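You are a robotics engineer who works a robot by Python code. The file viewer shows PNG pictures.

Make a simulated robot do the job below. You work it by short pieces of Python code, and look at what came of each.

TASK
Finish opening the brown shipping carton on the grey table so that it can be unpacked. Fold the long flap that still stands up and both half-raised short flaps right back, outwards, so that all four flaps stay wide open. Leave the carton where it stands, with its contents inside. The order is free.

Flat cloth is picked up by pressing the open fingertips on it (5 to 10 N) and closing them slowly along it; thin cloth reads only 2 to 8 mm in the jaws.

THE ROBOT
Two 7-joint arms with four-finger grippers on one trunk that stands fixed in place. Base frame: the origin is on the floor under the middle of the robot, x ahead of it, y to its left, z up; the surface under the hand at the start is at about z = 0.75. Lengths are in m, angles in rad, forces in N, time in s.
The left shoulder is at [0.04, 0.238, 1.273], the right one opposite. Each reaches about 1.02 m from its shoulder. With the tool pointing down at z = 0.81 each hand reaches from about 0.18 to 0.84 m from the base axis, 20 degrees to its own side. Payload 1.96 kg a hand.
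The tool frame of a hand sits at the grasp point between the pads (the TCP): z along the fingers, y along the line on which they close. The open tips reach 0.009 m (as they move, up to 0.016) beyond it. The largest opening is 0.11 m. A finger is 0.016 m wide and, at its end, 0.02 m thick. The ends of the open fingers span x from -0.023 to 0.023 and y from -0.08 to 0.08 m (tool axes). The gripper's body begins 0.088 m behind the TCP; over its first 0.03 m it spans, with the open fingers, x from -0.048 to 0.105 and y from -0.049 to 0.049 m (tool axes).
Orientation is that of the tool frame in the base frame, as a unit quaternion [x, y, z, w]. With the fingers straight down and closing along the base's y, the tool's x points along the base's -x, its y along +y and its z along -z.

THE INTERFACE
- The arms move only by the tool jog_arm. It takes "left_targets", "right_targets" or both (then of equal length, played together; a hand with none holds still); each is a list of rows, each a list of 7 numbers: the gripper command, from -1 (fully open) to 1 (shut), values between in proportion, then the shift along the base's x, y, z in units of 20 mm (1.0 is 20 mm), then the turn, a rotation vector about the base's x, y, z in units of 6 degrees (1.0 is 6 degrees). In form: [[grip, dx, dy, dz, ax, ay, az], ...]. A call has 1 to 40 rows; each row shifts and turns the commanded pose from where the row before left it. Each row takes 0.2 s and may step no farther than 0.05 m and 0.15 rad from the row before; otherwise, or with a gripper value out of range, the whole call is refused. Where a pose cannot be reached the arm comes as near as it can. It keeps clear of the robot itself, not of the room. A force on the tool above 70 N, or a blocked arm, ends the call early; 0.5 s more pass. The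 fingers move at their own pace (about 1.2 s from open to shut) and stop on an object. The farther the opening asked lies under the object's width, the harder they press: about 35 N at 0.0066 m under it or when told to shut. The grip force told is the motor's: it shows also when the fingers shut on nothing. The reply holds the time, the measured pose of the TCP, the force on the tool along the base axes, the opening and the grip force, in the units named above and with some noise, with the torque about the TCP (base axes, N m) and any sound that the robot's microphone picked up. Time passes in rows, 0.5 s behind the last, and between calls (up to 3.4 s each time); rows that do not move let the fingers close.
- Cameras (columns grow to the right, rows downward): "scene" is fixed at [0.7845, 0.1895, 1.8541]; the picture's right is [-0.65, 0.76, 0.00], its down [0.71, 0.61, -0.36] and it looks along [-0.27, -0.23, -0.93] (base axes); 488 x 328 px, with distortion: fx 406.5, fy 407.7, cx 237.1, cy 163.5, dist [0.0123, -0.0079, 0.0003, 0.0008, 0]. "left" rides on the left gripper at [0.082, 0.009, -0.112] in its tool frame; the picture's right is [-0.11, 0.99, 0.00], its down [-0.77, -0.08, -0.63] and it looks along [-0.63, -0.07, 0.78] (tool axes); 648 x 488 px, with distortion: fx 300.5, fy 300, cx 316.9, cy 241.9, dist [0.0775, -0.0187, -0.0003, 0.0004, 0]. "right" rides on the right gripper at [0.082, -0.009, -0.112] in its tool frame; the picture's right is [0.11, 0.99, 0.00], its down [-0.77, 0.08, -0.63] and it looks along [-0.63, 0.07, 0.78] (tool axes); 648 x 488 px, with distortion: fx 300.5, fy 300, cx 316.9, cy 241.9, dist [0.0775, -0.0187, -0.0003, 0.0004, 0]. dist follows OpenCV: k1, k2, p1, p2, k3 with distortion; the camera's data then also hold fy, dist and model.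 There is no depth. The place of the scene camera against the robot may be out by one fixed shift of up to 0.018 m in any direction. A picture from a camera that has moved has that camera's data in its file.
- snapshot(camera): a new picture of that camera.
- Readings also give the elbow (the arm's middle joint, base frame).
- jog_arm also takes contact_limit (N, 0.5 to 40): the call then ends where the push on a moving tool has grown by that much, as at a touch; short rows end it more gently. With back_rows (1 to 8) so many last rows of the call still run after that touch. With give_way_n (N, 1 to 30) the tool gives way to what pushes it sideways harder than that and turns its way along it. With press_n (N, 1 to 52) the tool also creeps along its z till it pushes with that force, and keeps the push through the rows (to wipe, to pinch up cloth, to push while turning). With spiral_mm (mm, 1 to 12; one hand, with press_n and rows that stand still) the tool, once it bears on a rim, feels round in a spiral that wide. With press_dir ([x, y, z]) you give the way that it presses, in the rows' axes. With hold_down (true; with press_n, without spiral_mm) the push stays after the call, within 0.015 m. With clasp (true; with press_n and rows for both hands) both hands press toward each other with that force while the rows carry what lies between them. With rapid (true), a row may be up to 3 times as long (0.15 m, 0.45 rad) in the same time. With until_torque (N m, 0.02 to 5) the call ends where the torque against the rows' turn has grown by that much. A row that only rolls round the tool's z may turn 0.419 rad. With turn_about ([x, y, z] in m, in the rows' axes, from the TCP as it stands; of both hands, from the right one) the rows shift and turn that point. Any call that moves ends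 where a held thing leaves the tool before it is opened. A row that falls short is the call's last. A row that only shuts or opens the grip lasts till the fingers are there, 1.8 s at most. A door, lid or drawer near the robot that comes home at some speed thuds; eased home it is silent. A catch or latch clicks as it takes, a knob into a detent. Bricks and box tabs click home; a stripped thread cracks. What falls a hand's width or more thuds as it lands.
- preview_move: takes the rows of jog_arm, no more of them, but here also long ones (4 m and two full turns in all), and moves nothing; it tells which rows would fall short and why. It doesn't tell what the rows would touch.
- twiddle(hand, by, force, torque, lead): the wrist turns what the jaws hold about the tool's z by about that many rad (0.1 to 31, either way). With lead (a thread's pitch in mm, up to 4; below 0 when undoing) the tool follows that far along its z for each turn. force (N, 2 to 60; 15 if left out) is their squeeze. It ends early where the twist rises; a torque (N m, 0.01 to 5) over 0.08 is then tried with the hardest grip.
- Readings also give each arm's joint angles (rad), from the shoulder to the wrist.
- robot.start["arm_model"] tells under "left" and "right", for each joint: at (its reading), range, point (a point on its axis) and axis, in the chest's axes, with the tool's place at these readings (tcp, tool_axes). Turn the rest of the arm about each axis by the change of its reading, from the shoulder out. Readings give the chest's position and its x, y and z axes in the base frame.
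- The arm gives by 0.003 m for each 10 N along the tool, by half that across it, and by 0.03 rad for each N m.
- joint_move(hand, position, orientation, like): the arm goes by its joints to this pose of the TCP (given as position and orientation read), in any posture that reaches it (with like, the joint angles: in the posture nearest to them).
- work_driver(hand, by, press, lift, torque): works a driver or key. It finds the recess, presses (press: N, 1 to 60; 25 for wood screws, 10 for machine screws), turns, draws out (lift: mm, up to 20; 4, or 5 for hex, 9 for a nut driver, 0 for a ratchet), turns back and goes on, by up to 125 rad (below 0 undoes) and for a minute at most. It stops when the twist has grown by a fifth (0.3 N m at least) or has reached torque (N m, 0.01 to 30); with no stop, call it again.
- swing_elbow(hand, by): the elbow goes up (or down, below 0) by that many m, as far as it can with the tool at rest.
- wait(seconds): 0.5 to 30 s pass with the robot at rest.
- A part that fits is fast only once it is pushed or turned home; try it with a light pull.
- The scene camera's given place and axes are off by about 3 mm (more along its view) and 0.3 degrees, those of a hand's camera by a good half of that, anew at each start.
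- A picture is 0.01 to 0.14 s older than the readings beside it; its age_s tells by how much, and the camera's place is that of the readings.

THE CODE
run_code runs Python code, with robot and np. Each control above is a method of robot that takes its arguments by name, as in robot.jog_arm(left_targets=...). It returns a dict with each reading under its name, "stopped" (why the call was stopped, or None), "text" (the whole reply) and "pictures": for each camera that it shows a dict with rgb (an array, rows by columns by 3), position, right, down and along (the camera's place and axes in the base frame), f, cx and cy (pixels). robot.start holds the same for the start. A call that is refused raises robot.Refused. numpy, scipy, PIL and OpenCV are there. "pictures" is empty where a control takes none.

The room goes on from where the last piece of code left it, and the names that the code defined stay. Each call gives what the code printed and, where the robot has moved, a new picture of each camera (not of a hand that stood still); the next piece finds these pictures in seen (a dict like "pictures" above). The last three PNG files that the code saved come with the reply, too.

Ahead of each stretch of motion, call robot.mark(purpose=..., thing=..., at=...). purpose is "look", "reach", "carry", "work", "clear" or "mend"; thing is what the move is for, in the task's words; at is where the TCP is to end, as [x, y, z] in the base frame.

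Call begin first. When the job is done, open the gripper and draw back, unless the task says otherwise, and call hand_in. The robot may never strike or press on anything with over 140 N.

Request:
begin()

```text
The code runs in /workdir/runs/start0.
clock: 0.0
left_position: [0.4079, 0.18, 1.187]
left_orientation: [0.0, 1.0, 0.0, 0.0]
left_wrist_force: [0.0, -0.3, 0.0]
left_torque: [0.01, -0.01, -0.01]
left_gripper_width: 0.11
left_gripper_force: 0.1
left_joint angles: [1.634, 0.723, -1.19, 2.279, -2.129, 2.354, -2.407]
left_elbow: [0.3915, 0.5072, 1.3082]
right_position: [0.4842, -0.2118, 1.1777]
right_orientation: [0.002, 1.0, 0.001, 0.0]
right_wrist_force: [-0.1, 0.0, 0.0]
right_torque: [-0.02, 0.01, 0.0]
right_gripper_width: 0.11
right_gripper_force: 0.0
right_joint angles: [1.777, 0.794, -1.461, 2.077, -2.053, 2.133, -2.564]
right_elbow: [0.3654, -0.5276, 1.344]
chest position: [0.0007, -0.0001, 1.2732]
chest axes: [[1.0, 0.0, 0.0], [0.0, 1.0, 0.0], [0.0, 0.0, 1.0]]
at 0 s; pictures: scene, right, left
```

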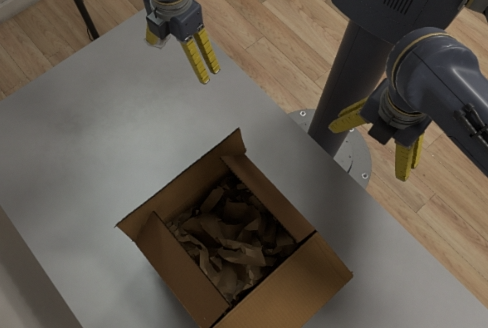

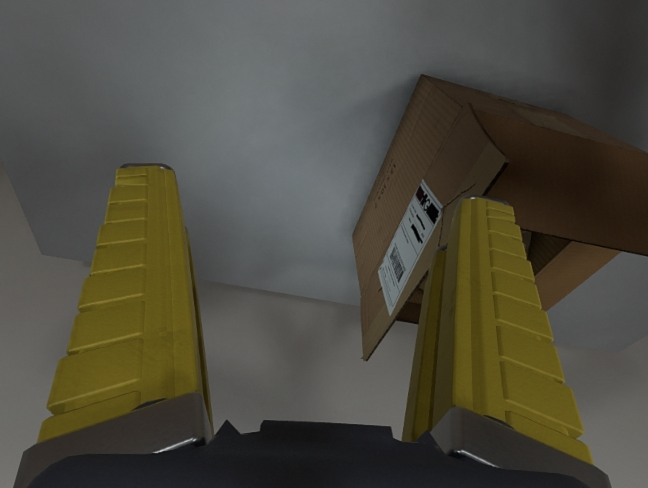

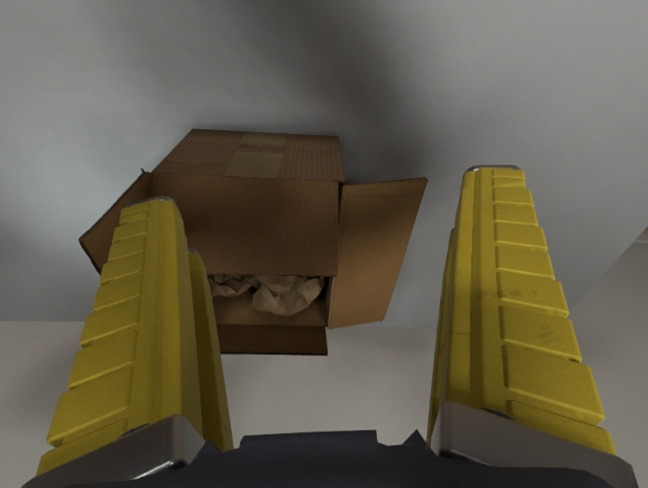

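```python
import cv2, numpy as np
from PIL import Image
S=robot.start
print(S.keys())
P0=S['pictures']
for k,p in P0.items():
    print(k,{a:(b if a!='rgb' else b.shape) for a,b in p.items()})
def save(p,name,box=None,s=3,gamma=0.6):
    im=p['rgb']
    if box: im=im[box[1]:box[3],box[0]:box[2]]
    im=(255*(im/255.)**gamma).astype(np.uint8)
    im=cv2.resize(im,None,fx=s,fy=s,interpolation=cv2.INTER_CUBIC)
    Image.fromarray(im).save(name)
save(P0['scene'],'a.png',(100,110,370,328),5)
save(P0['left'],'b.png',(60,110,450,370),3)
save(P0['right'],'c.png',(330,50,648,380),3)
print(S['arm_model'])
```

```text
dict_keys(['stopped', 'text', 'clock', 'left_position', 'left_orientation', 'left_wrist_force', 'left_torque', 'left_gripper_width', 'left_gripper_force', 'left_joint angles', 'left_elbow', 'right_position', 'right_orientation', 'right_wrist_force', 'right_torque', 'right_gripper_width', 'right_gripper_force', 'right_joint angles', 'right_elbow', 'chest position', 'chest axes', 'pictures', 'arm_model'])
scene {'position': array([0.7845, 0.1895, 1.8541]), 'right': array([-0.6506,  0.7594,  0.    ]), 'down': array([ 0.7089,  0.6074, -0.3585]), 'along': array([-0.2722, -0.2332, -0.9335]), 'f': 406.5, 'cx': 237.1, 'cy': 163.5, 'fy': 407.7, 'dist': array([ 0.0123, -0.0079,  0.0003,  0.0008,  0.    ]), 'model': 'radial', 'age_s': 0.094, 'rgb': (328, 488, 3)}
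right {'position': array([ 0.4003, -0.2217,  1.2891]), 'right': array([-0.1057,  0.9944,  0.0017]), 'down': array([0.7735, 0.0811, 0.6286]), 'along': array([ 0.625 ,  0.0677, -0.7777]), 'f': 300.5, 'cx': 316.9, 'cy': 241.9, 'fy': 300.0, 'dist': array([ 0.0775, -0.0187, -0.0003,  0.0004,  0.    ]), 'model': 'radial', 'age_s': 0.037, 'rgb': (488, 648, 3)}
left {'position': array([0.3271, 0.1898, 1.2987]), 'right': array([1.061e-01, 9.943e-01, 1.000e-04]), 'down': array([ 0.7728, -0.0826,  0.6293]), 'along': array([ 0.6257, -0.0667, -0.7772]), 'f': 300.5, 'cx': 316.9, 'cy': 241.9, 'fy': 300.0, 'dist': array([ 0.0775, -0.0187, -0.0003,  0.0004,  0.    ]), 'model': 'radial', 'age_s': 0.046, 'rgb': (488, 648, 3)}
{'left': {'at': [1.63398, 0.72274, -1.19066, 2.27992, -2.1286, 2.35515, -2.40716], 'range': [[-1.15192, 2.96706], [-0.40143, 2.56563], [-2.56563, 2.56563], [0.03491, 2.51327], [-2.86234, 2.86234], [-2.86234, 2.86234], [-3.00197, 3.00197]], 'point': [[0.04, 0.1611, 0.0], [0.04, 0.2383, 0.0], [0.1394, 0.3261, 0.0063], [0.3907, 0.508, 0.0345], [0.4178, 0.4041, 0.0752], [0.4085, 0.1801, 0.1405], [0.4085, 0.1801, 0.0855]], 'axis': [[0.0, -1.0, 0.0], [-0.0631, 0.0, 0.998], [-0.7485, -0.6614, -0.0473], [0.3035, -0.2783, -0.9113], [0.04, 0.9593, -0.2796], [0.5803, 0.6429, 0.4999], [0.0003, 0.0002, 1.0]], 'slides': [False, False, False, False, False, False, False], 'tcp': [0.4084, 0.18, -0.0873], 'tool_axes': [[-1.0, -0.0003, 0.0003], [-0.0003, 1.0, -0.0002], [-0.0003, -0.0002, -1.0]]}, 'right': {'at': [1.77727, 0.79395, -1.46067, 2.07764, -2.05198, 2.13349, -2.56406], 'range': [[-1.15192, 2.96706], [-0.40143, 2.56563], [-2.56563, 2.56563], [0.03491, 2.51327], [-2.86234, 2.86234], [-2.86234, 2.86234], [-3.00197, 3.00197]], 'point': [[0.04, -0.1611, 0.0], [0.04, -0.2383, 0.0],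 [0.1311, -0.333, 0.0191], [0.3659, -0.5308, 0.072], [0.4244, -0.4352, 0.0968], [0.4836, -0.2121, 0.1322], [0.4836, -0.212, 0.0772]], 'axis': [[0.0, -1.0, 0.0], [0.205, 0.0, -0.9788], [0.6862, -0.7131, 0.1437], [-0.2805, -0.0771, 0.9568], [0.2538, 0.9554, 0.1513], [-0.4712, 0.7277, -0.4985], [-0.0008, 0.0018, -1.0]], 'slides': [False, False, False, False, False, False, False], 'tcp': [0.4835, -0.2117, -0.0957], 'tool_axes': [[-1.0, 0.0028, 0.0008], [0.0028, 1.0, 0.0018], [-0.0008, 0.0018, -1.0]]}}
at 0 s; pictures: a.png, b.png, c.png
```

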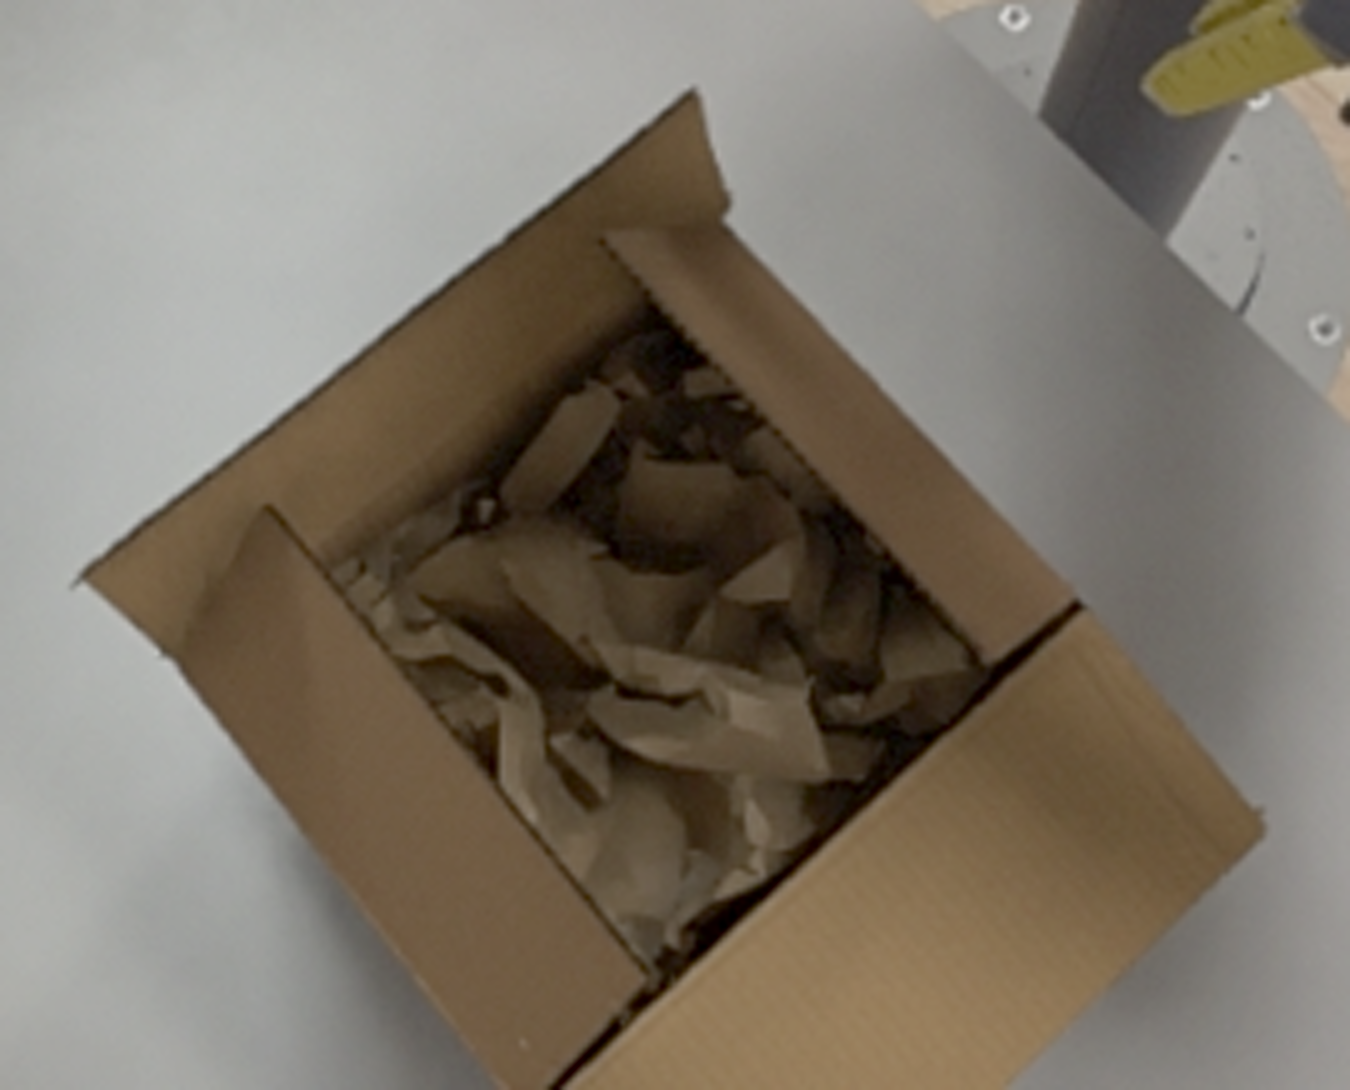

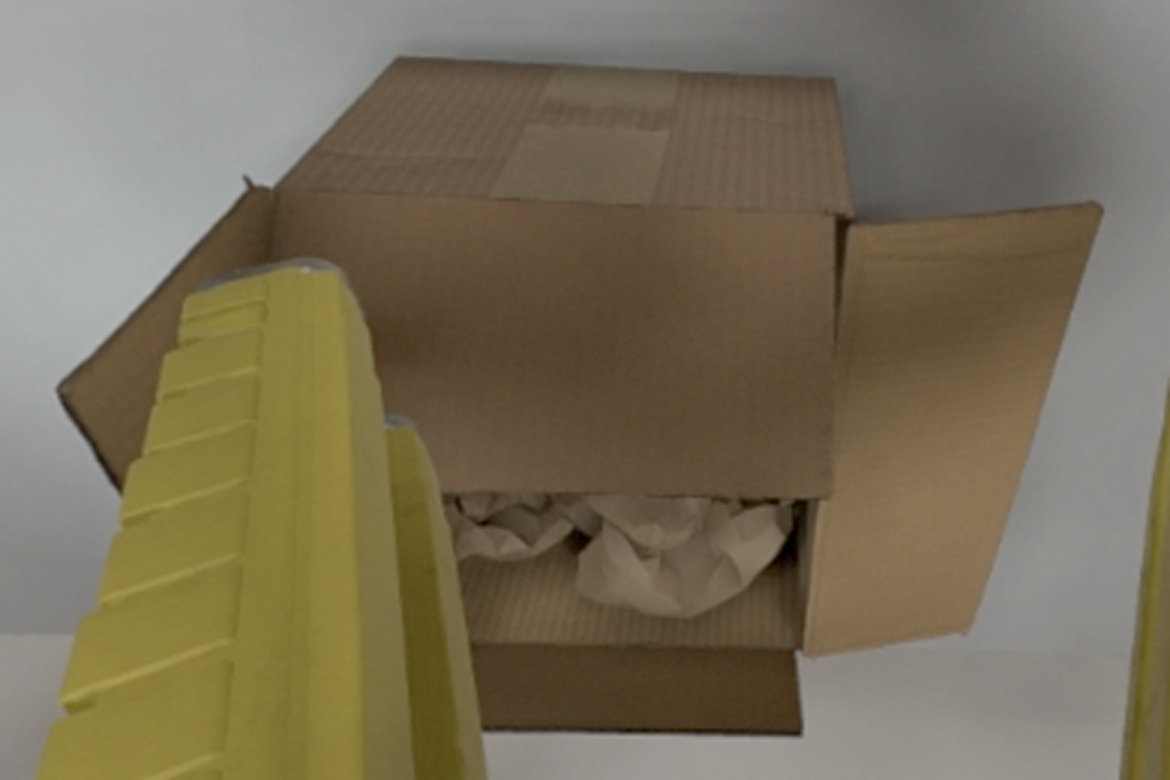

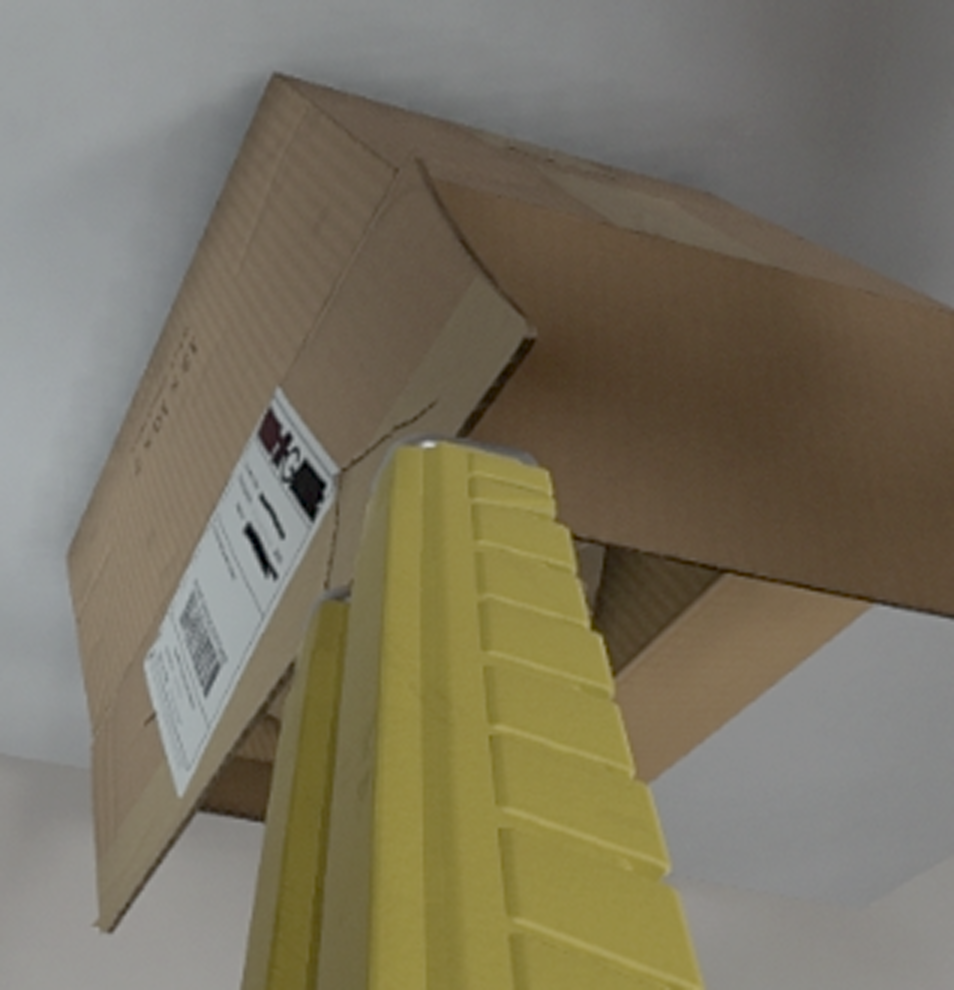

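```python
def ray(p,uv):
    K=np.array([[p['f'],0,p['cx']],[0,p.get('fy',p['f']),p['cy']],[0,0,1]])
    n=cv2.undistortPoints(np.array([[uv]],float),K,np.array(p['dist'],float))[0,0]
    d=n[0]*np.array(p['right'])+n[1]*np.array(p['down'])+np.array(p['along'])
    return np.array(p['position']),d/np.linalg.norm(d)
def proj(p,X):
    X=np.atleast_2d(X)-p['position']
    c=np.stack([X@p['right'],X@p['down'],X@p['along']],1)
    K=np.array([[p['f'],0,p['cx']],[0,p.get('fy',p['f']),p['cy']],[0,0,1]])
    return cv2.projectPoints(c,np.zeros(3),np.zeros(3),K,np.array(p['dist'],float))[0][:,0]
def tri(rs):
    A=np.zeros((3,3));b=np.zeros(3)
    for o,d in rs:
        M=np.eye(3)-np.outer(d,d);A+=M;b+=M@o
    X=np.linalg.solve(A,b)
    return X,[round(float(np.linalg.norm(np.cross(X-o,d))),4) for o,d in rs]
def onz(r,z):
    o,d=r;return o+d*(z-o[2])/d[2]
def un(uv,box,s): return ((uv[0]+.5)/s-.5+box[0],(uv[1]+.5)/s-.5+box[1])
A=lambda *uv: ray(P0['scene'],un(uv,(100,110),5))
B=lambda *uv: ray(P0['left'],un(uv,(60,110),3))
C=lambda *uv: ray(P0['right'],un(uv,(330,50),3))
np.set_printoptions(precision=4,suppress=True)
pts={'Rflap near top':[A(695,90),B(60,390),C(533,330)],
'Rflap far top':[A(80,580),C(105,930)],
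'near flap left top':[A(985,668),B(830,498)],
'far flap left top':[A(655,975),B(803,733)],
'L flap near outer':[A(1265,820),B(1100,205)],
'rim NL':[A(1085,605),B(850,220)],
'rim NR':[A(727,215),B(275,188),C(410,170)],
'rim FR':[A(170,655),C(92,738)],
'bot NR':[B(398,57),C(275,73)],
'bot NL':[B(835,80),C(705,192)]}
for k,v in pts.items(): print(k,*tri(v))
print('bot FR',onz(C(68,560),.75))
for z in (.88,.9,.92): print(z,onz(B(805,652),z),onz(B(968,632),z))
for z in (.96,.98,1.0): print(z,onz(A(603,237),z),onz(A(270,507),z))
```

```text
Rflap near top [ 0.4886 -0.0606  1.0602] [0.0007, 0.0027, 0.0023]
Rflap far top [ 0.8083 -0.1084  1.0501] [0.0013, 0.0013]
near flap left top [0.5973 0.186  1.0334] [0.0006, 0.0006]
far flap left top [0.7714 0.1606 1.0344] [0.0014, 0.0014]
L flap near outer [0.5413 0.3222 0.91  ] [0.0008, 0.0008]
rim NL [0.5226 0.2037 0.9349] [0.0004, 0.0004]
rim NR [ 0.4821 -0.0452  0.9296] [0.0015, 0.0031, 0.002]
rim FR [ 0.8095 -0.099   0.9255] [0.0006, 0.0006]
bot NR [ 0.4846 -0.0485  0.7522] [0.0033, 0.0033]
bot NL [0.5232 0.2062 0.7497] [0.0041, 0.0041]
bot FR [ 0.809  -0.0965  0.75  ]
0.88 [0.9188 0.1524 0.88  ] [0.906  0.2761 0.88  ]
0.9 [0.8905 0.1542 0.9   ] [0.8783 0.2719 0.9   ]
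0.92 [0.8623 0.156  0.92  ] [0.8507 0.2678 0.92  ]
0.96 [ 0.5374 -0.075   0.96  ] [ 0.7331 -0.1024  0.96  ]
0.98 [ 0.5429 -0.0691  0.98  ] [ 0.7343 -0.0959  0.98  ]
1.0 [ 0.5484 -0.0632  1.    ] [ 0.7354 -0.0894  1.    ]
at 0 s; pictures: none, as the robot has not moved
```

```python
from scipy.optimize import least_squares
from scipy.spatial.transform import Rotation as Rot, Slerp
Z=np.array([0,0,1.])
def frame(q):
    c=np.array([q[0],q[1],0]);u=np.array([np.cos(q[2]),np.sin(q[2]),0]);v=np.cross(Z,u);return c,u,v
def hinge(q,f):
    c,u,v=frame(q);a,b,h=q[3:6]
    return {'N':(c-a*u+h*Z,-u,v,b),'F':(c+a*u+h*Z,u,v,b),'R':(c-b*v+h*Z,-v,u,a),'L':(c+b*v+h*Z,v,u,a)}[f]
def fpt(q,f,th,s,r=None):
    H,o,t,hl=hinge(q,f);r=q[6] if r is None else r;th=np.radians(th)
    return H+t*s*(hl-.003)+r*(-np.cos(th)*o+np.sin(th)*Z)
def cor(q,su,sv,z=None):
    c,u,v=frame(q);return c+su*q[3]*u+sv*q[4]*v+Z*(q[5] if z is None else z)
def res(q):
    obs=[(fpt(q,'R',q[7],-1),pts['Rflap near top']),(fpt(q,'R',q[7],1),pts['Rflap far top']),
    (fpt(q,'N',q[8],1),pts['near flap left top']),(fpt(q,'N',q[8],-1),[A(603,237)]),
    (fpt(q,'F',q[9],1),pts['far flap left top']),(fpt(q,'F',q[9],-1),[A(270,507)]),
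    (fpt(q,'L',q[10],-1),pts['L flap near outer']),(fpt(q,'L',q[10],1),[B(968,632)]),
    (cor(q,-1,1),pts['rim NL']),(cor(q,-1,-1),pts['rim NR']),(cor(q,1,-1),pts['rim FR']),(cor(q,1,1),[B(805,652)]),
    (cor(q,-1,-1,q[11]),pts['bot NR']),(cor(q,-1,1,q[11]),pts['bot NL']),(cor(q,1,-1,q[11]),[C(68,560)])]
    return np.concatenate([np.cross(X-o,d) for X,rs in obs for o,d in rs])
sol=least_squares(res,[.666,.053,-.155,.165,.128,.93,.127,96,53,53,190,.75]);Q=sol.x
print(Q,np.abs(sol.fun).max())
def overlay(p,q,ang,name,s=2,box=None):
    im=(255*(p['rgb']/255.)**.6).astype(np.uint8);im=cv2.resize(im,None,fx=s,fy=s,interpolation=cv2.INTER_CUBIC)
    def line(a,b,col):
        X=np.linspace(a,b,20);d=X-p['position'];ok=(d@p['along'])/np.linalg.norm(d,axis=1)>.55
        if ok.sum()<2:return
        uv=(proj(p,X[ok])+.5)*s-.5;cv2.polylines(im,[np.round(uv*16).astype(np.int32)],False,col,1,cv2.LINE_AA,4)
    for f,th in ang.items():
        P=[fpt(q,f,th,-1,0),fpt(q,f,th,-1),fpt(q,f,th,1),fpt(q,f,th,1,0)]
        for i in range(3):line(P[i],P[i+1],(0,255,0))
        line(P[0],P[3],(255,0,0))
    cs=[(-1,-1),(-1,1),(1,1),(1,-1)]
    for i in range(4):line(cor(q,*cs[i],q[11]),cor(q,*cs[(i+1)%4],q[11]),(0,128,255))
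    if box: im=im[box[1]*s:box[3]*s,box[0]*s:box[2]*s]
    Image.fromarray(im).save(name)
ang=dict(R=Q[7],N=Q[8],F=Q[9],L=Q[10])
overlay(P0['scene'],Q,ang,'a.png',3);overlay(P0['left'],Q,ang,'b.png');overlay(P0['right'],Q,ang,'c.png')
R0=Rot.from_quat([0,1,0,0])
TIP=np.array([[x,y,.014] for x in(-.023,.023) for y in(-.02,.02)])
def handrot(f,tilt,yaw=0):
    # tilt>0: fingers point back toward the carton
    H,o,t,hl=hinge(Q,f)
    return Rot.from_rotvec(np.cross(Z,o)*np.radians(tilt))*Rot.from_rotvec(Z*(Q[2]+np.radians(yaw)))*R0
def push_pose(f,th,r,tilt,yaw=0,s=0,gap=0):
    H,o,t,hl=hinge(Q,f);a=np.radians(th);R=handrot(f,tilt,yaw)
    e=-np.cos(a)*o+np.sin(a)*Z;n=np.sin(a)*o+np.cos(a)*Z
    T=R.apply(TIP);cen=T.mean(0)
    return H+t*s+e*(r-cen@e)-n*((T@n).max()+.002+gap),R
def mkrows(p,R,poses,grip=1):
    rows=[]
    for i,(p2,R2) in enumerate(poses):
        g=grip[i] if hasattr(grip,'__len__') else grip
        rows.append([float(g)]+list((p2-p)/.02)+list((R2*R.inv()).as_rotvec()/np.radians(6)));p,R=p2,R2
    return [[float(x) for x in r] for r in rows]
from scipy.interpolate import PchipInterpolator
def smooth(way,step=.03,astep=.12,ease=True):
    Pp=np.array([w[0] for w in way]);Rs=Rot.concatenate([w[1] for w in way])
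    d=[max(np.linalg.norm(Pp[i+1]-Pp[i])/step,(Rs[i+1]*Rs[i].inv()).magnitude()/astep,1e-3) for i in range(len(way)-1)]
    t=np.r_[0,np.cumsum(d)];n=int(np.ceil(t[-1]))
    w=np.ones(n)
    if ease and n>=2: w=np.r_[.5,np.ones(n-1),.5]
    ts=np.minimum(np.cumsum(w)/w.sum()*t[-1],t[-1])
    f=PchipInterpolator(t,Pp);sl=Slerp(t,Rs)
    return [(f(x),sl(x)) for x in ts]
def cur(r,h): return np.array(r[h+'_position']),Rot.from_quat(r[h+'_orientation'])
last=S
p,R=cur(last,'right')
pa,Ra=push_pose('R',Q[7],.085,0,gap=.018)
H,o,t,hl=hinge(Q,'R')
appR=smooth([(p,R),(pa+Z*.085+o*.015-t*.02,Ra),(pa+Z*.05,Ra),(pa,Ra)])
tiltR=lambda th: np.interp(th,[130,255],[0,28])
arc=[push_pose('R',th,.085,tiltR(th)) for th in np.arange(100,256,10)]
for a in appR+arc: print(a[0],a[1].apply(Z))
print(robot.preview_move(right_targets=mkrows(p,R,appR+arc))['text'])
```

```text
[  0.6659   0.053   -0.152    0.1644   0.1261   0.9318   0.1245  95.8068
  53.042   53.1884 190.6897   0.7523] 0.005931434713053463
[ 0.4951 -0.1966  1.1774] [ 0.      0.0019 -1.    ]
[ 0.5161 -0.1684  1.175 ] [ 0.      0.0016 -1.    ]
[ 0.5363 -0.1429  1.1705] [ 0.      0.0014 -1.    ]
[ 0.5555 -0.1202  1.164 ] [ 0.      0.0011 -1.    ]
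[ 0.574  -0.1001  1.1557] [ 0.      0.0008 -1.    ]
[ 0.5917 -0.0827  1.146 ] [ 0.      0.0006 -1.    ]
[ 0.6088 -0.0679  1.1349] [ 0.      0.0003 -1.    ]
[ 0.6252 -0.0556  1.1227] [ 0.      0.0001 -1.    ]
[ 0.6433 -0.045   1.1046] [ 0.  0. -1.]
[ 0.6515 -0.041   1.0781] [ 0.  0. -1.]
[ 0.6515 -0.041   1.0498] [ 0.  0. -1.]
[ 0.6515 -0.041   1.0344] [ 0.  0. -1.]
[ 0.6478 -0.0652  1.0332] [ 0.  0. -1.]
[ 0.6454 -0.0811  1.0327] [ 0.  0. -1.]
[ 0.6429 -0.0972  1.029 ] [ 0.  0. -1.]
[ 0.6405 -0.1126  1.022 ] [ 0.  0. -1.]
[ 0.6384 -0.1268  1.0122] [ 0.0059  0.0386 -0.9992]
[ 0.6365 -0.139   0.9998] [ 0.0118  0.0772 -0.9969]
[ 0.635  -0.1486  0.9851] [ 0.0177  0.1157 -0.9931]
[ 0.634  -0.1551  0.9687] [ 0.0236  0.1539 -0.9878]
[ 0.6335 -0.1584  0.9514] [ 0.0294  0.192  -0.981 ]
[ 0.6335 -0.1582  0.9338] [ 0.0352  0.2297 -0.9726]
[ 0.634  -0.1556  0.9195] [ 0.0409  0.2671 -0.9628]
[ 0.6345 -0.1518  0.9079] [ 0.0466  0.3041 -0.9515]
[ 0.6354 -0.1464  0.897 ] [ 0.0522  0.3407 -0.9387]
[ 0.6364 -0.1395  0.8868] [ 0.0577  0.3767 -0.9245]
[ 0.6377 -0.1311  0.8777] [ 0.0631  0.4121 -0.9089]
[ 0.6392 -0.1212  0.8697] [ 0.0685  0.4469 -0.892 ]
every row is in reach
at 0 s; pictures: scene, a.png, b.png, c.png
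```

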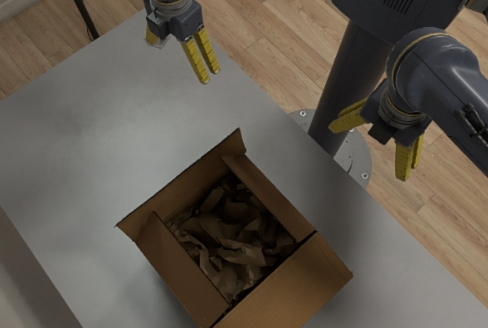

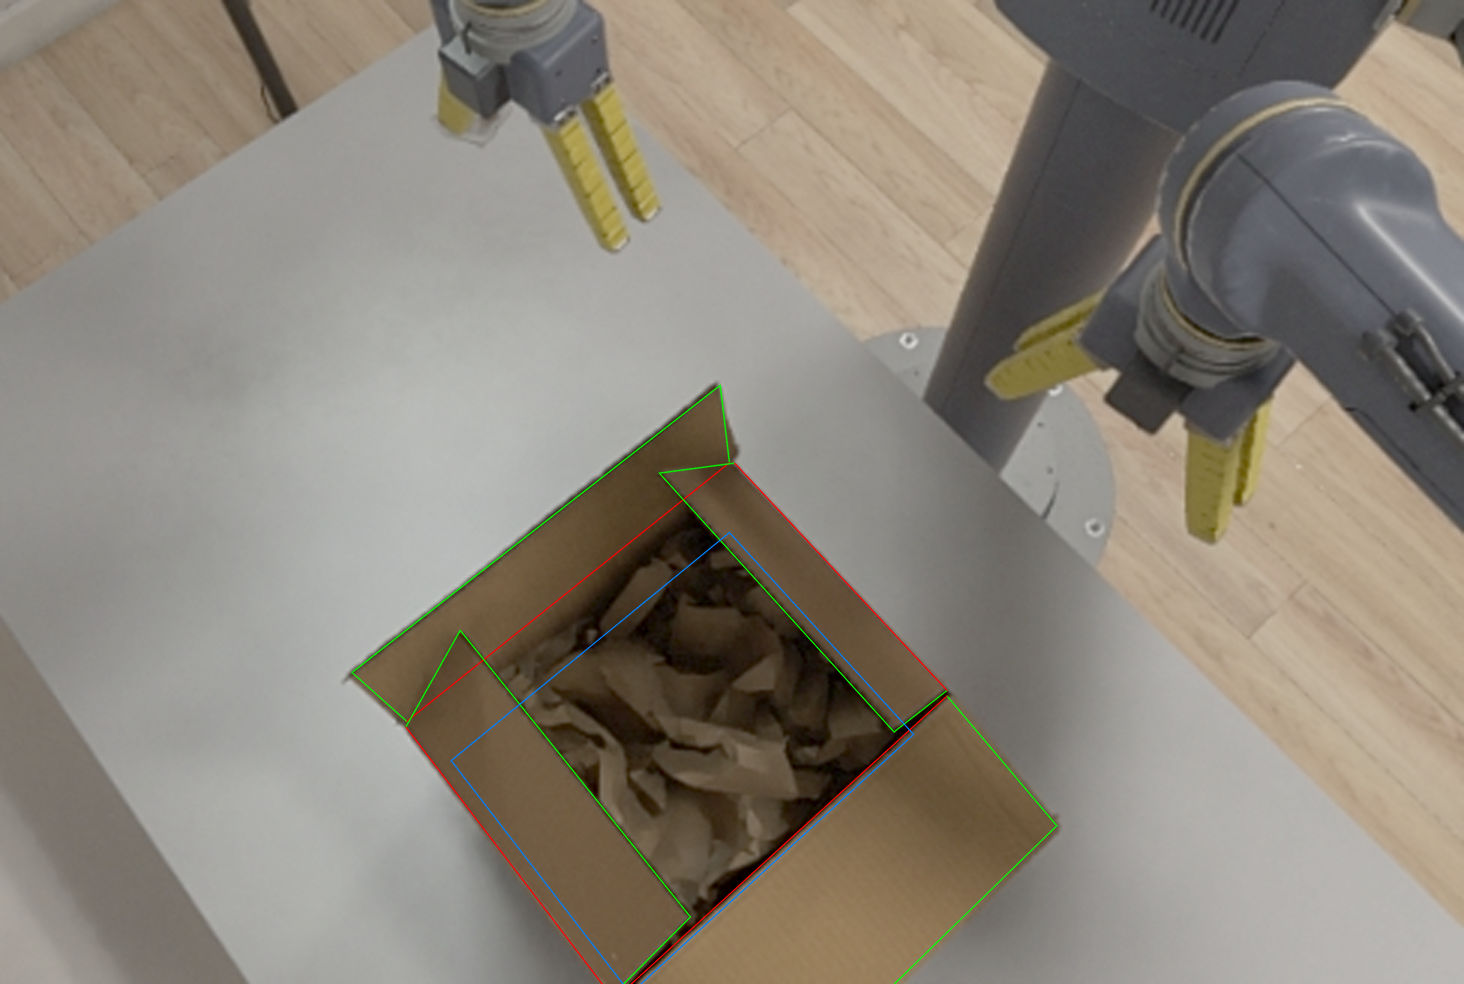

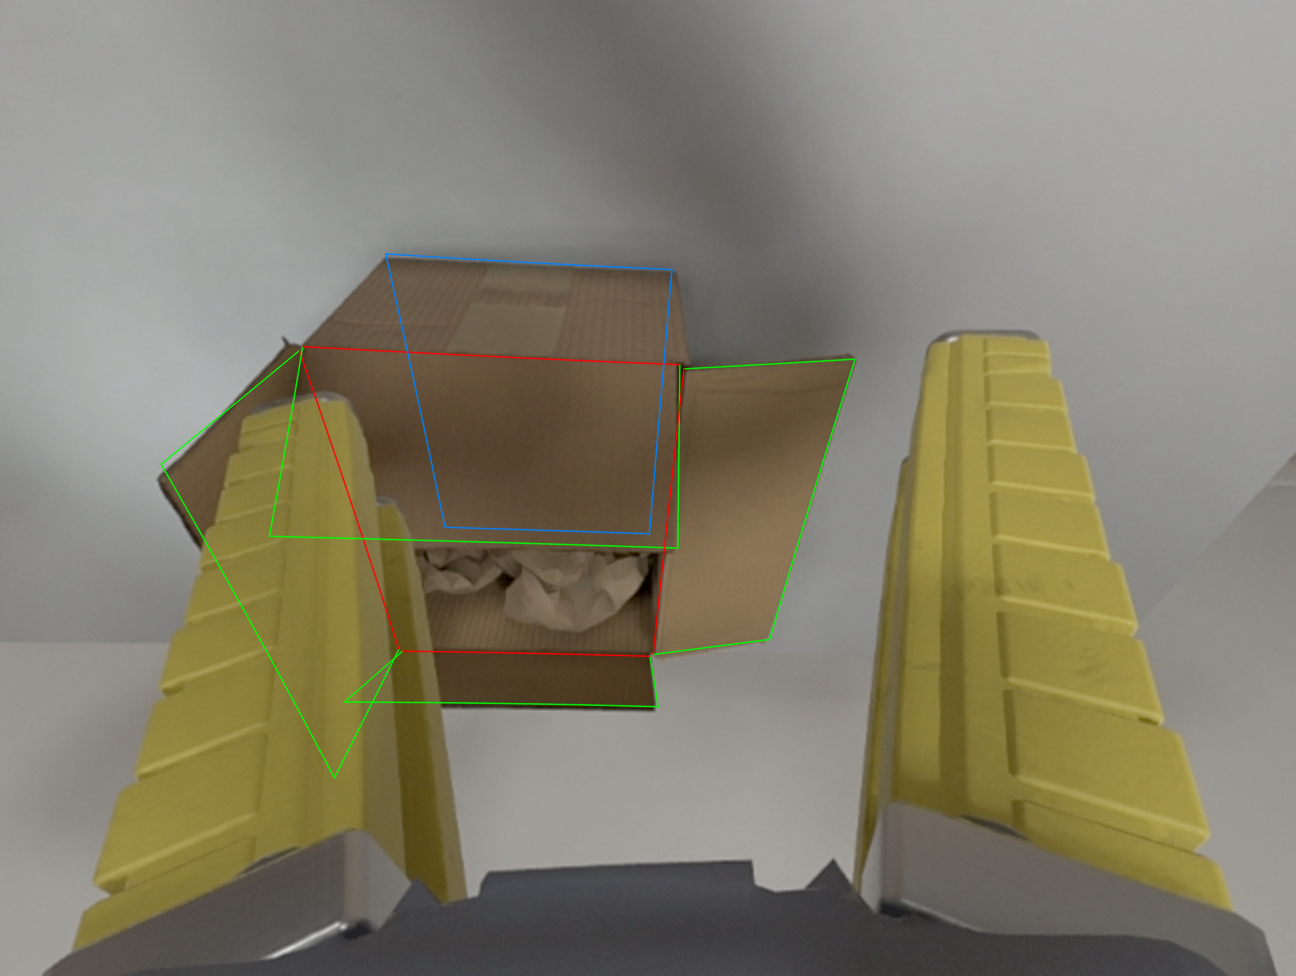

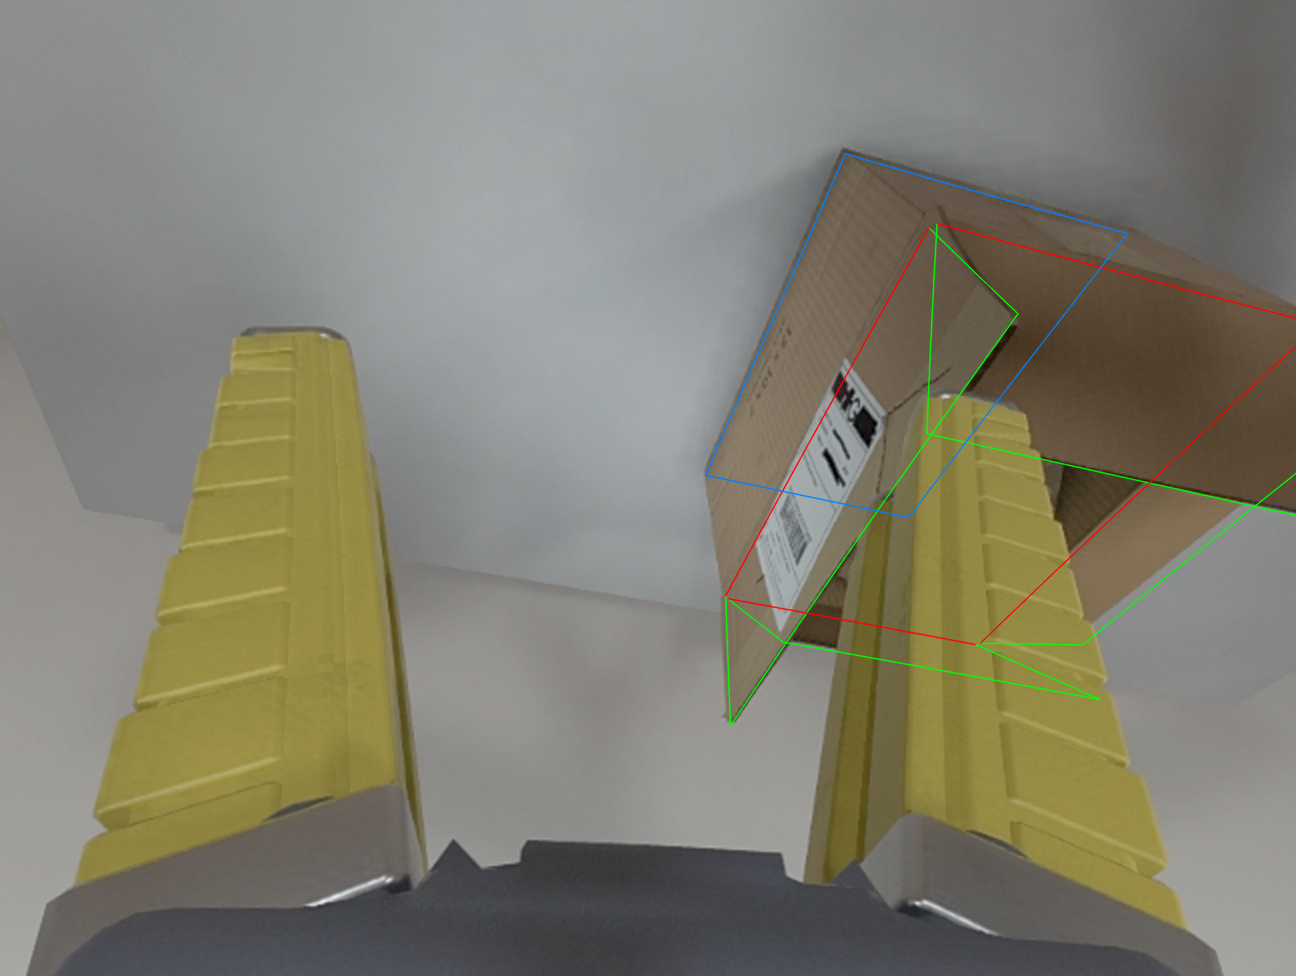

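```python
def brief(r,h):
    print(r['clock'],r['stopped'],r[h+'_position'],r[h+'_orientation'],'F',r[h+'_wrist_force'],'T',r[h+'_torque'],'w',r[h+'_gripper_width'],'q',r[h+'_joint angles'],'elbow',r[h+'_elbow'])
    extra=[l for l in r['text'].split('\n') if not l.startswith(('left_','right_','chest','clock'))]
    if extra: print(extra)
CMD={h:cur(S,h) for h in('left','right')}
def go(h,poses,grip=1,**kw):
    global last
    rows=mkrows(*CMD[h],poses,grip)
    last=robot.jog_arm(**{h+'_targets':rows},**kw)
    CMD[h]=poses[-1] if not last['stopped'] else cur(last,h)
    brief(last,h);print('  err',np.array(last[h+'_position'])-poses[-1][0])
    return last
L=lambda p:[float(x) for x in p]
robot.mark(purpose='reach',thing='long flap that still stands up',at=L(pa))
r=go('right',appR)
if not r['stopped']:
    robot.mark(purpose='work',thing='long flap that still stands up',at=L(arc[-1][0]))
    r=go('right',arc[:8])
    overlay(r['pictures']['scene'],Q,dict(ang,R=170),'a.png',3)
```

```text
2.9 None [0.6512, -0.0409, 1.035] [0.075, 0.997, -0.001, 0.0] F [0.4, -0.1, 0.0] T [0.02, -0.03, 0.0] w 0.0003 q [1.55, 0.295, -1.564, 1.417, -2.204, 1.909, -2.484] elbow [0.4729, -0.3323, 1.2635]
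["right joints allow a turn about the tool's z of: [5.76, -0.524]"]
  err [-0.0003  0.0001  0.0006]
5.0 None [0.6344, -0.1558, 0.9685] [0.074, 0.994, 0.076, 0.006] F [0.0, -0.6, 0.1] T [-0.01, 0.01, -0.03] w 0.0003 q [1.379, 0.606, -1.48, 1.614, -2.183, 1.7, -2.512] elbow [0.414, -0.4617, 1.204]
["right joints allow a turn about the tool's z of: [5.934, -0.524]"]
  err [ 0.0004 -0.0007 -0.0002]
Traceback (most recent call last):
  File "code4", line 20, in <module>
    overlay(r['pictures']['scene'],Q,dict(ang,R=170),'a.png',3)
            ~~~~~~~~~~~~~^^^^^^^^^
KeyError: 'scene'
at 5 s; pictures: scene, right
```

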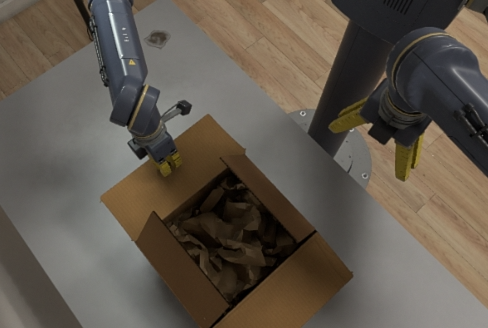

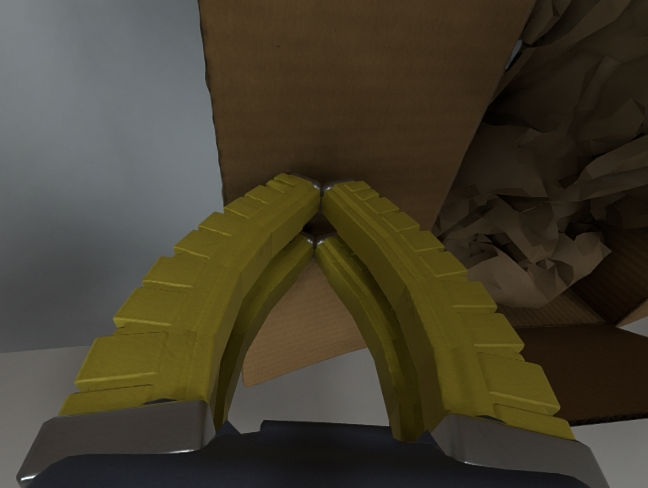

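```python
overlay(seen['scene'],Q,dict(ang,R=170),'a.png',3)
overlay(seen['right'],Q,dict(ang,R=170),'c.png',2)
sl=robot.snapshot(camera='left');print(sl.keys(),sl['pictures'].keys(),sl.get('clock'))
overlay(sl['pictures']['left'],Q,dict(ang,R=170),'b.png',2)
```

```text
dict_keys(['stopped', 'text', 'taken', 'pictures']) dict_keys(['left']) None
at 5 s; pictures: a.png, c.png, b.png
```

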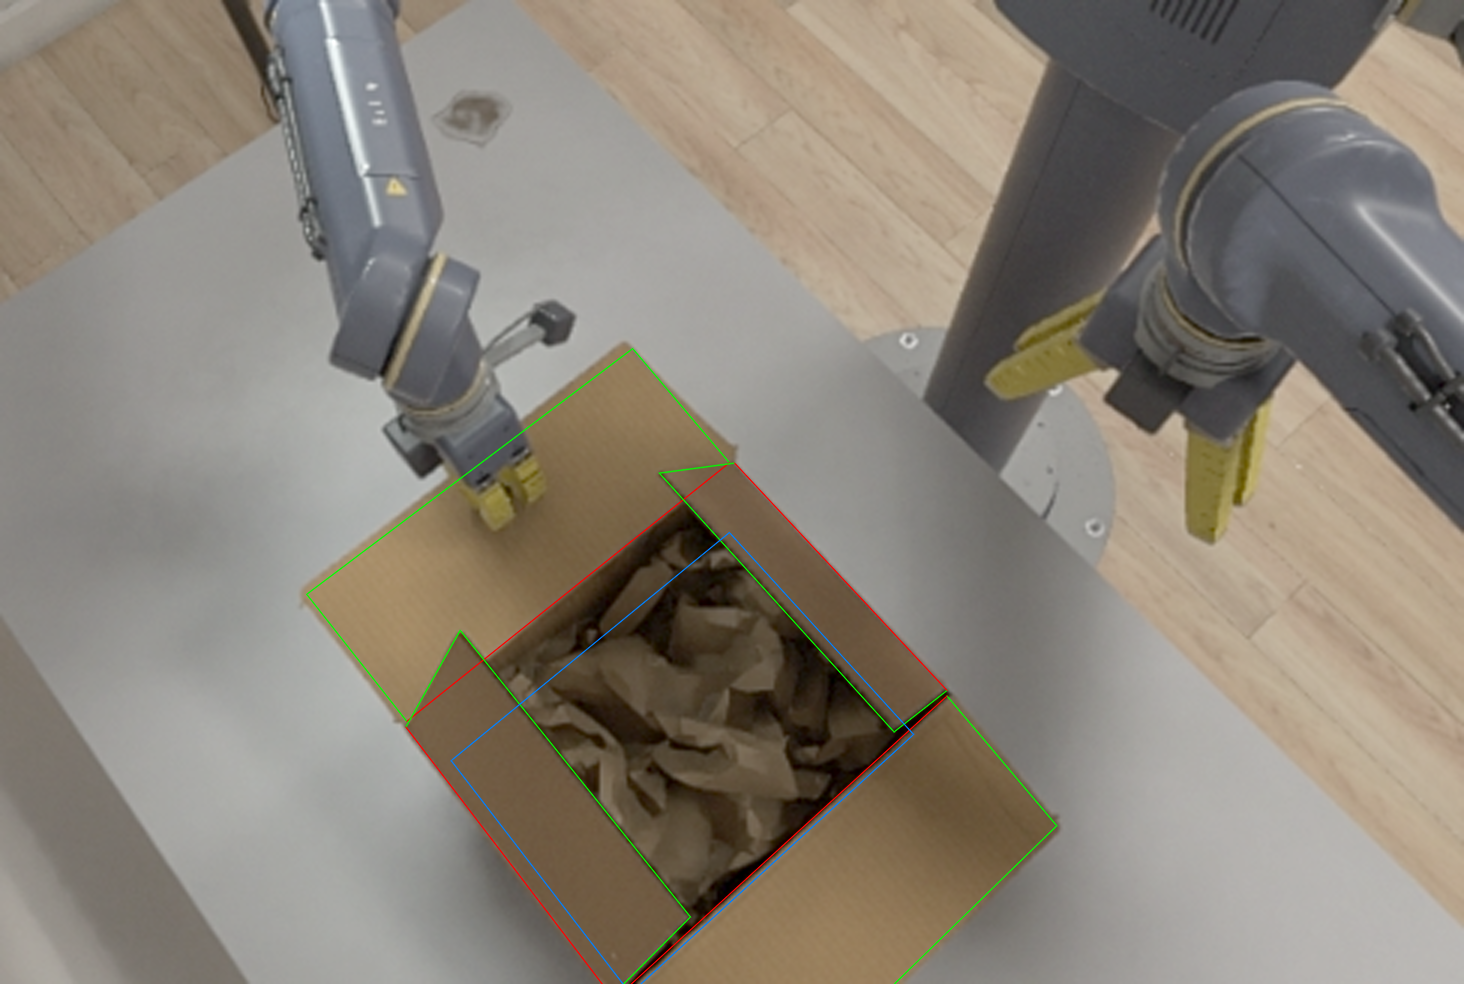

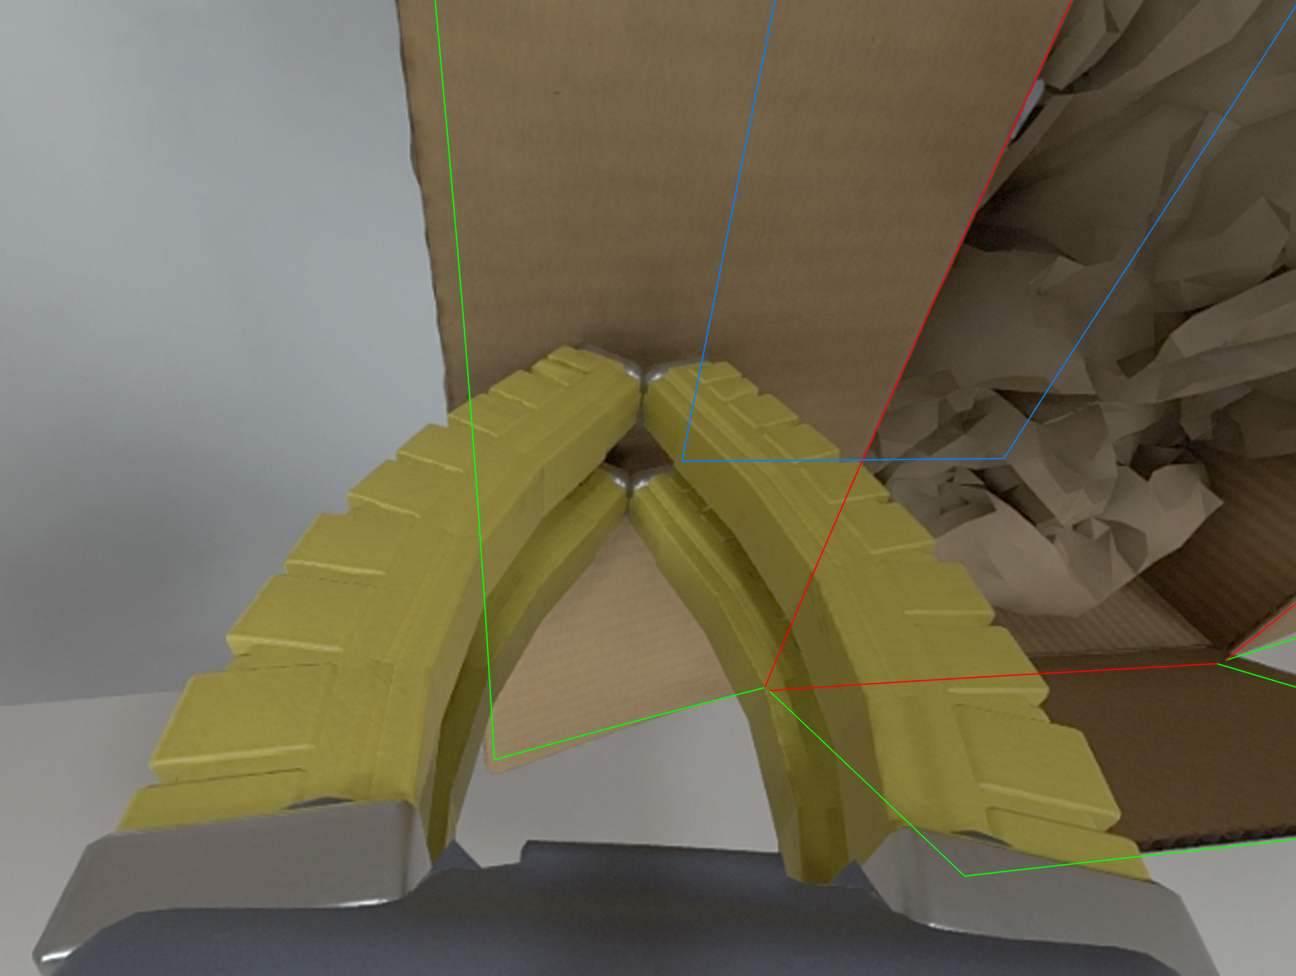

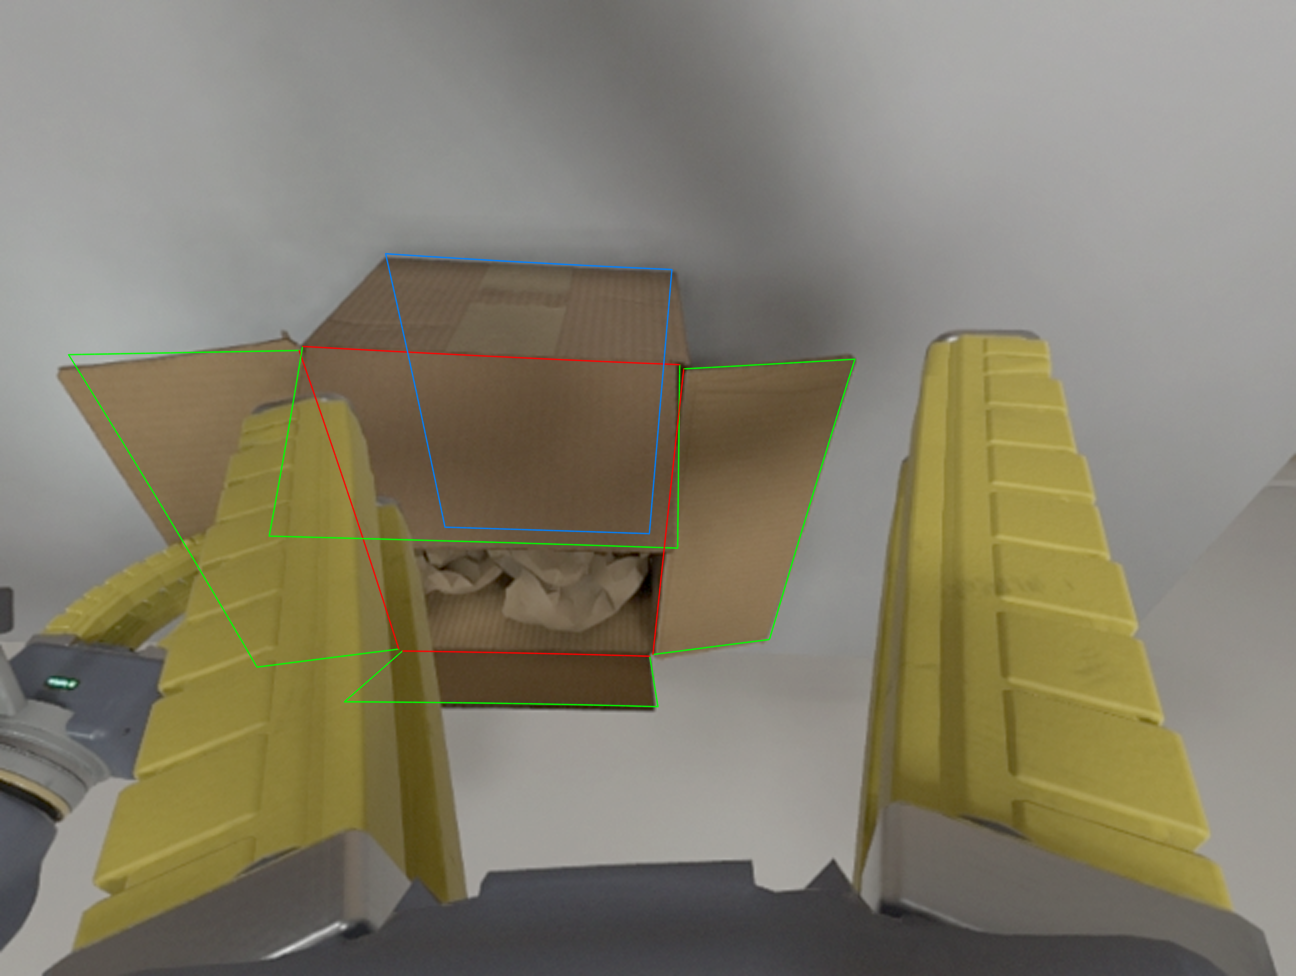

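```python
r=go('right',arc[8:],contact_limit=5)
def snap(c): return robot.snapshot(camera=c)['pictures'][c]
def views(a):
    global V
    V={c:snap(c) for c in('scene','left','right')}
    overlay(V['scene'],Q,a,'a.png',3);overlay(V['left'],Q,a,'b.png',2);overlay(V['right'],Q,a,'c.png',2)
views(dict(ang,R=243))
```

```text
9.9 None [0.6374, -0.1219, 0.8693] [0.072, 0.97, 0.231, 0.017] F [0.4, -0.7, 0.5] T [0.01, 0.0, -0.01] w 0.0003 q [1.075, 0.613, -1.299, 1.532, -2.084, 1.342, -2.562] elbow [0.3794, -0.4665, 1.0987]
["right joints allow a turn about the tool's z of: [6.109, -0.524]"]
  err [-0.0018 -0.0007 -0.0004]
at 10 s; pictures: scene, right, a.png, b.png, c.png
```

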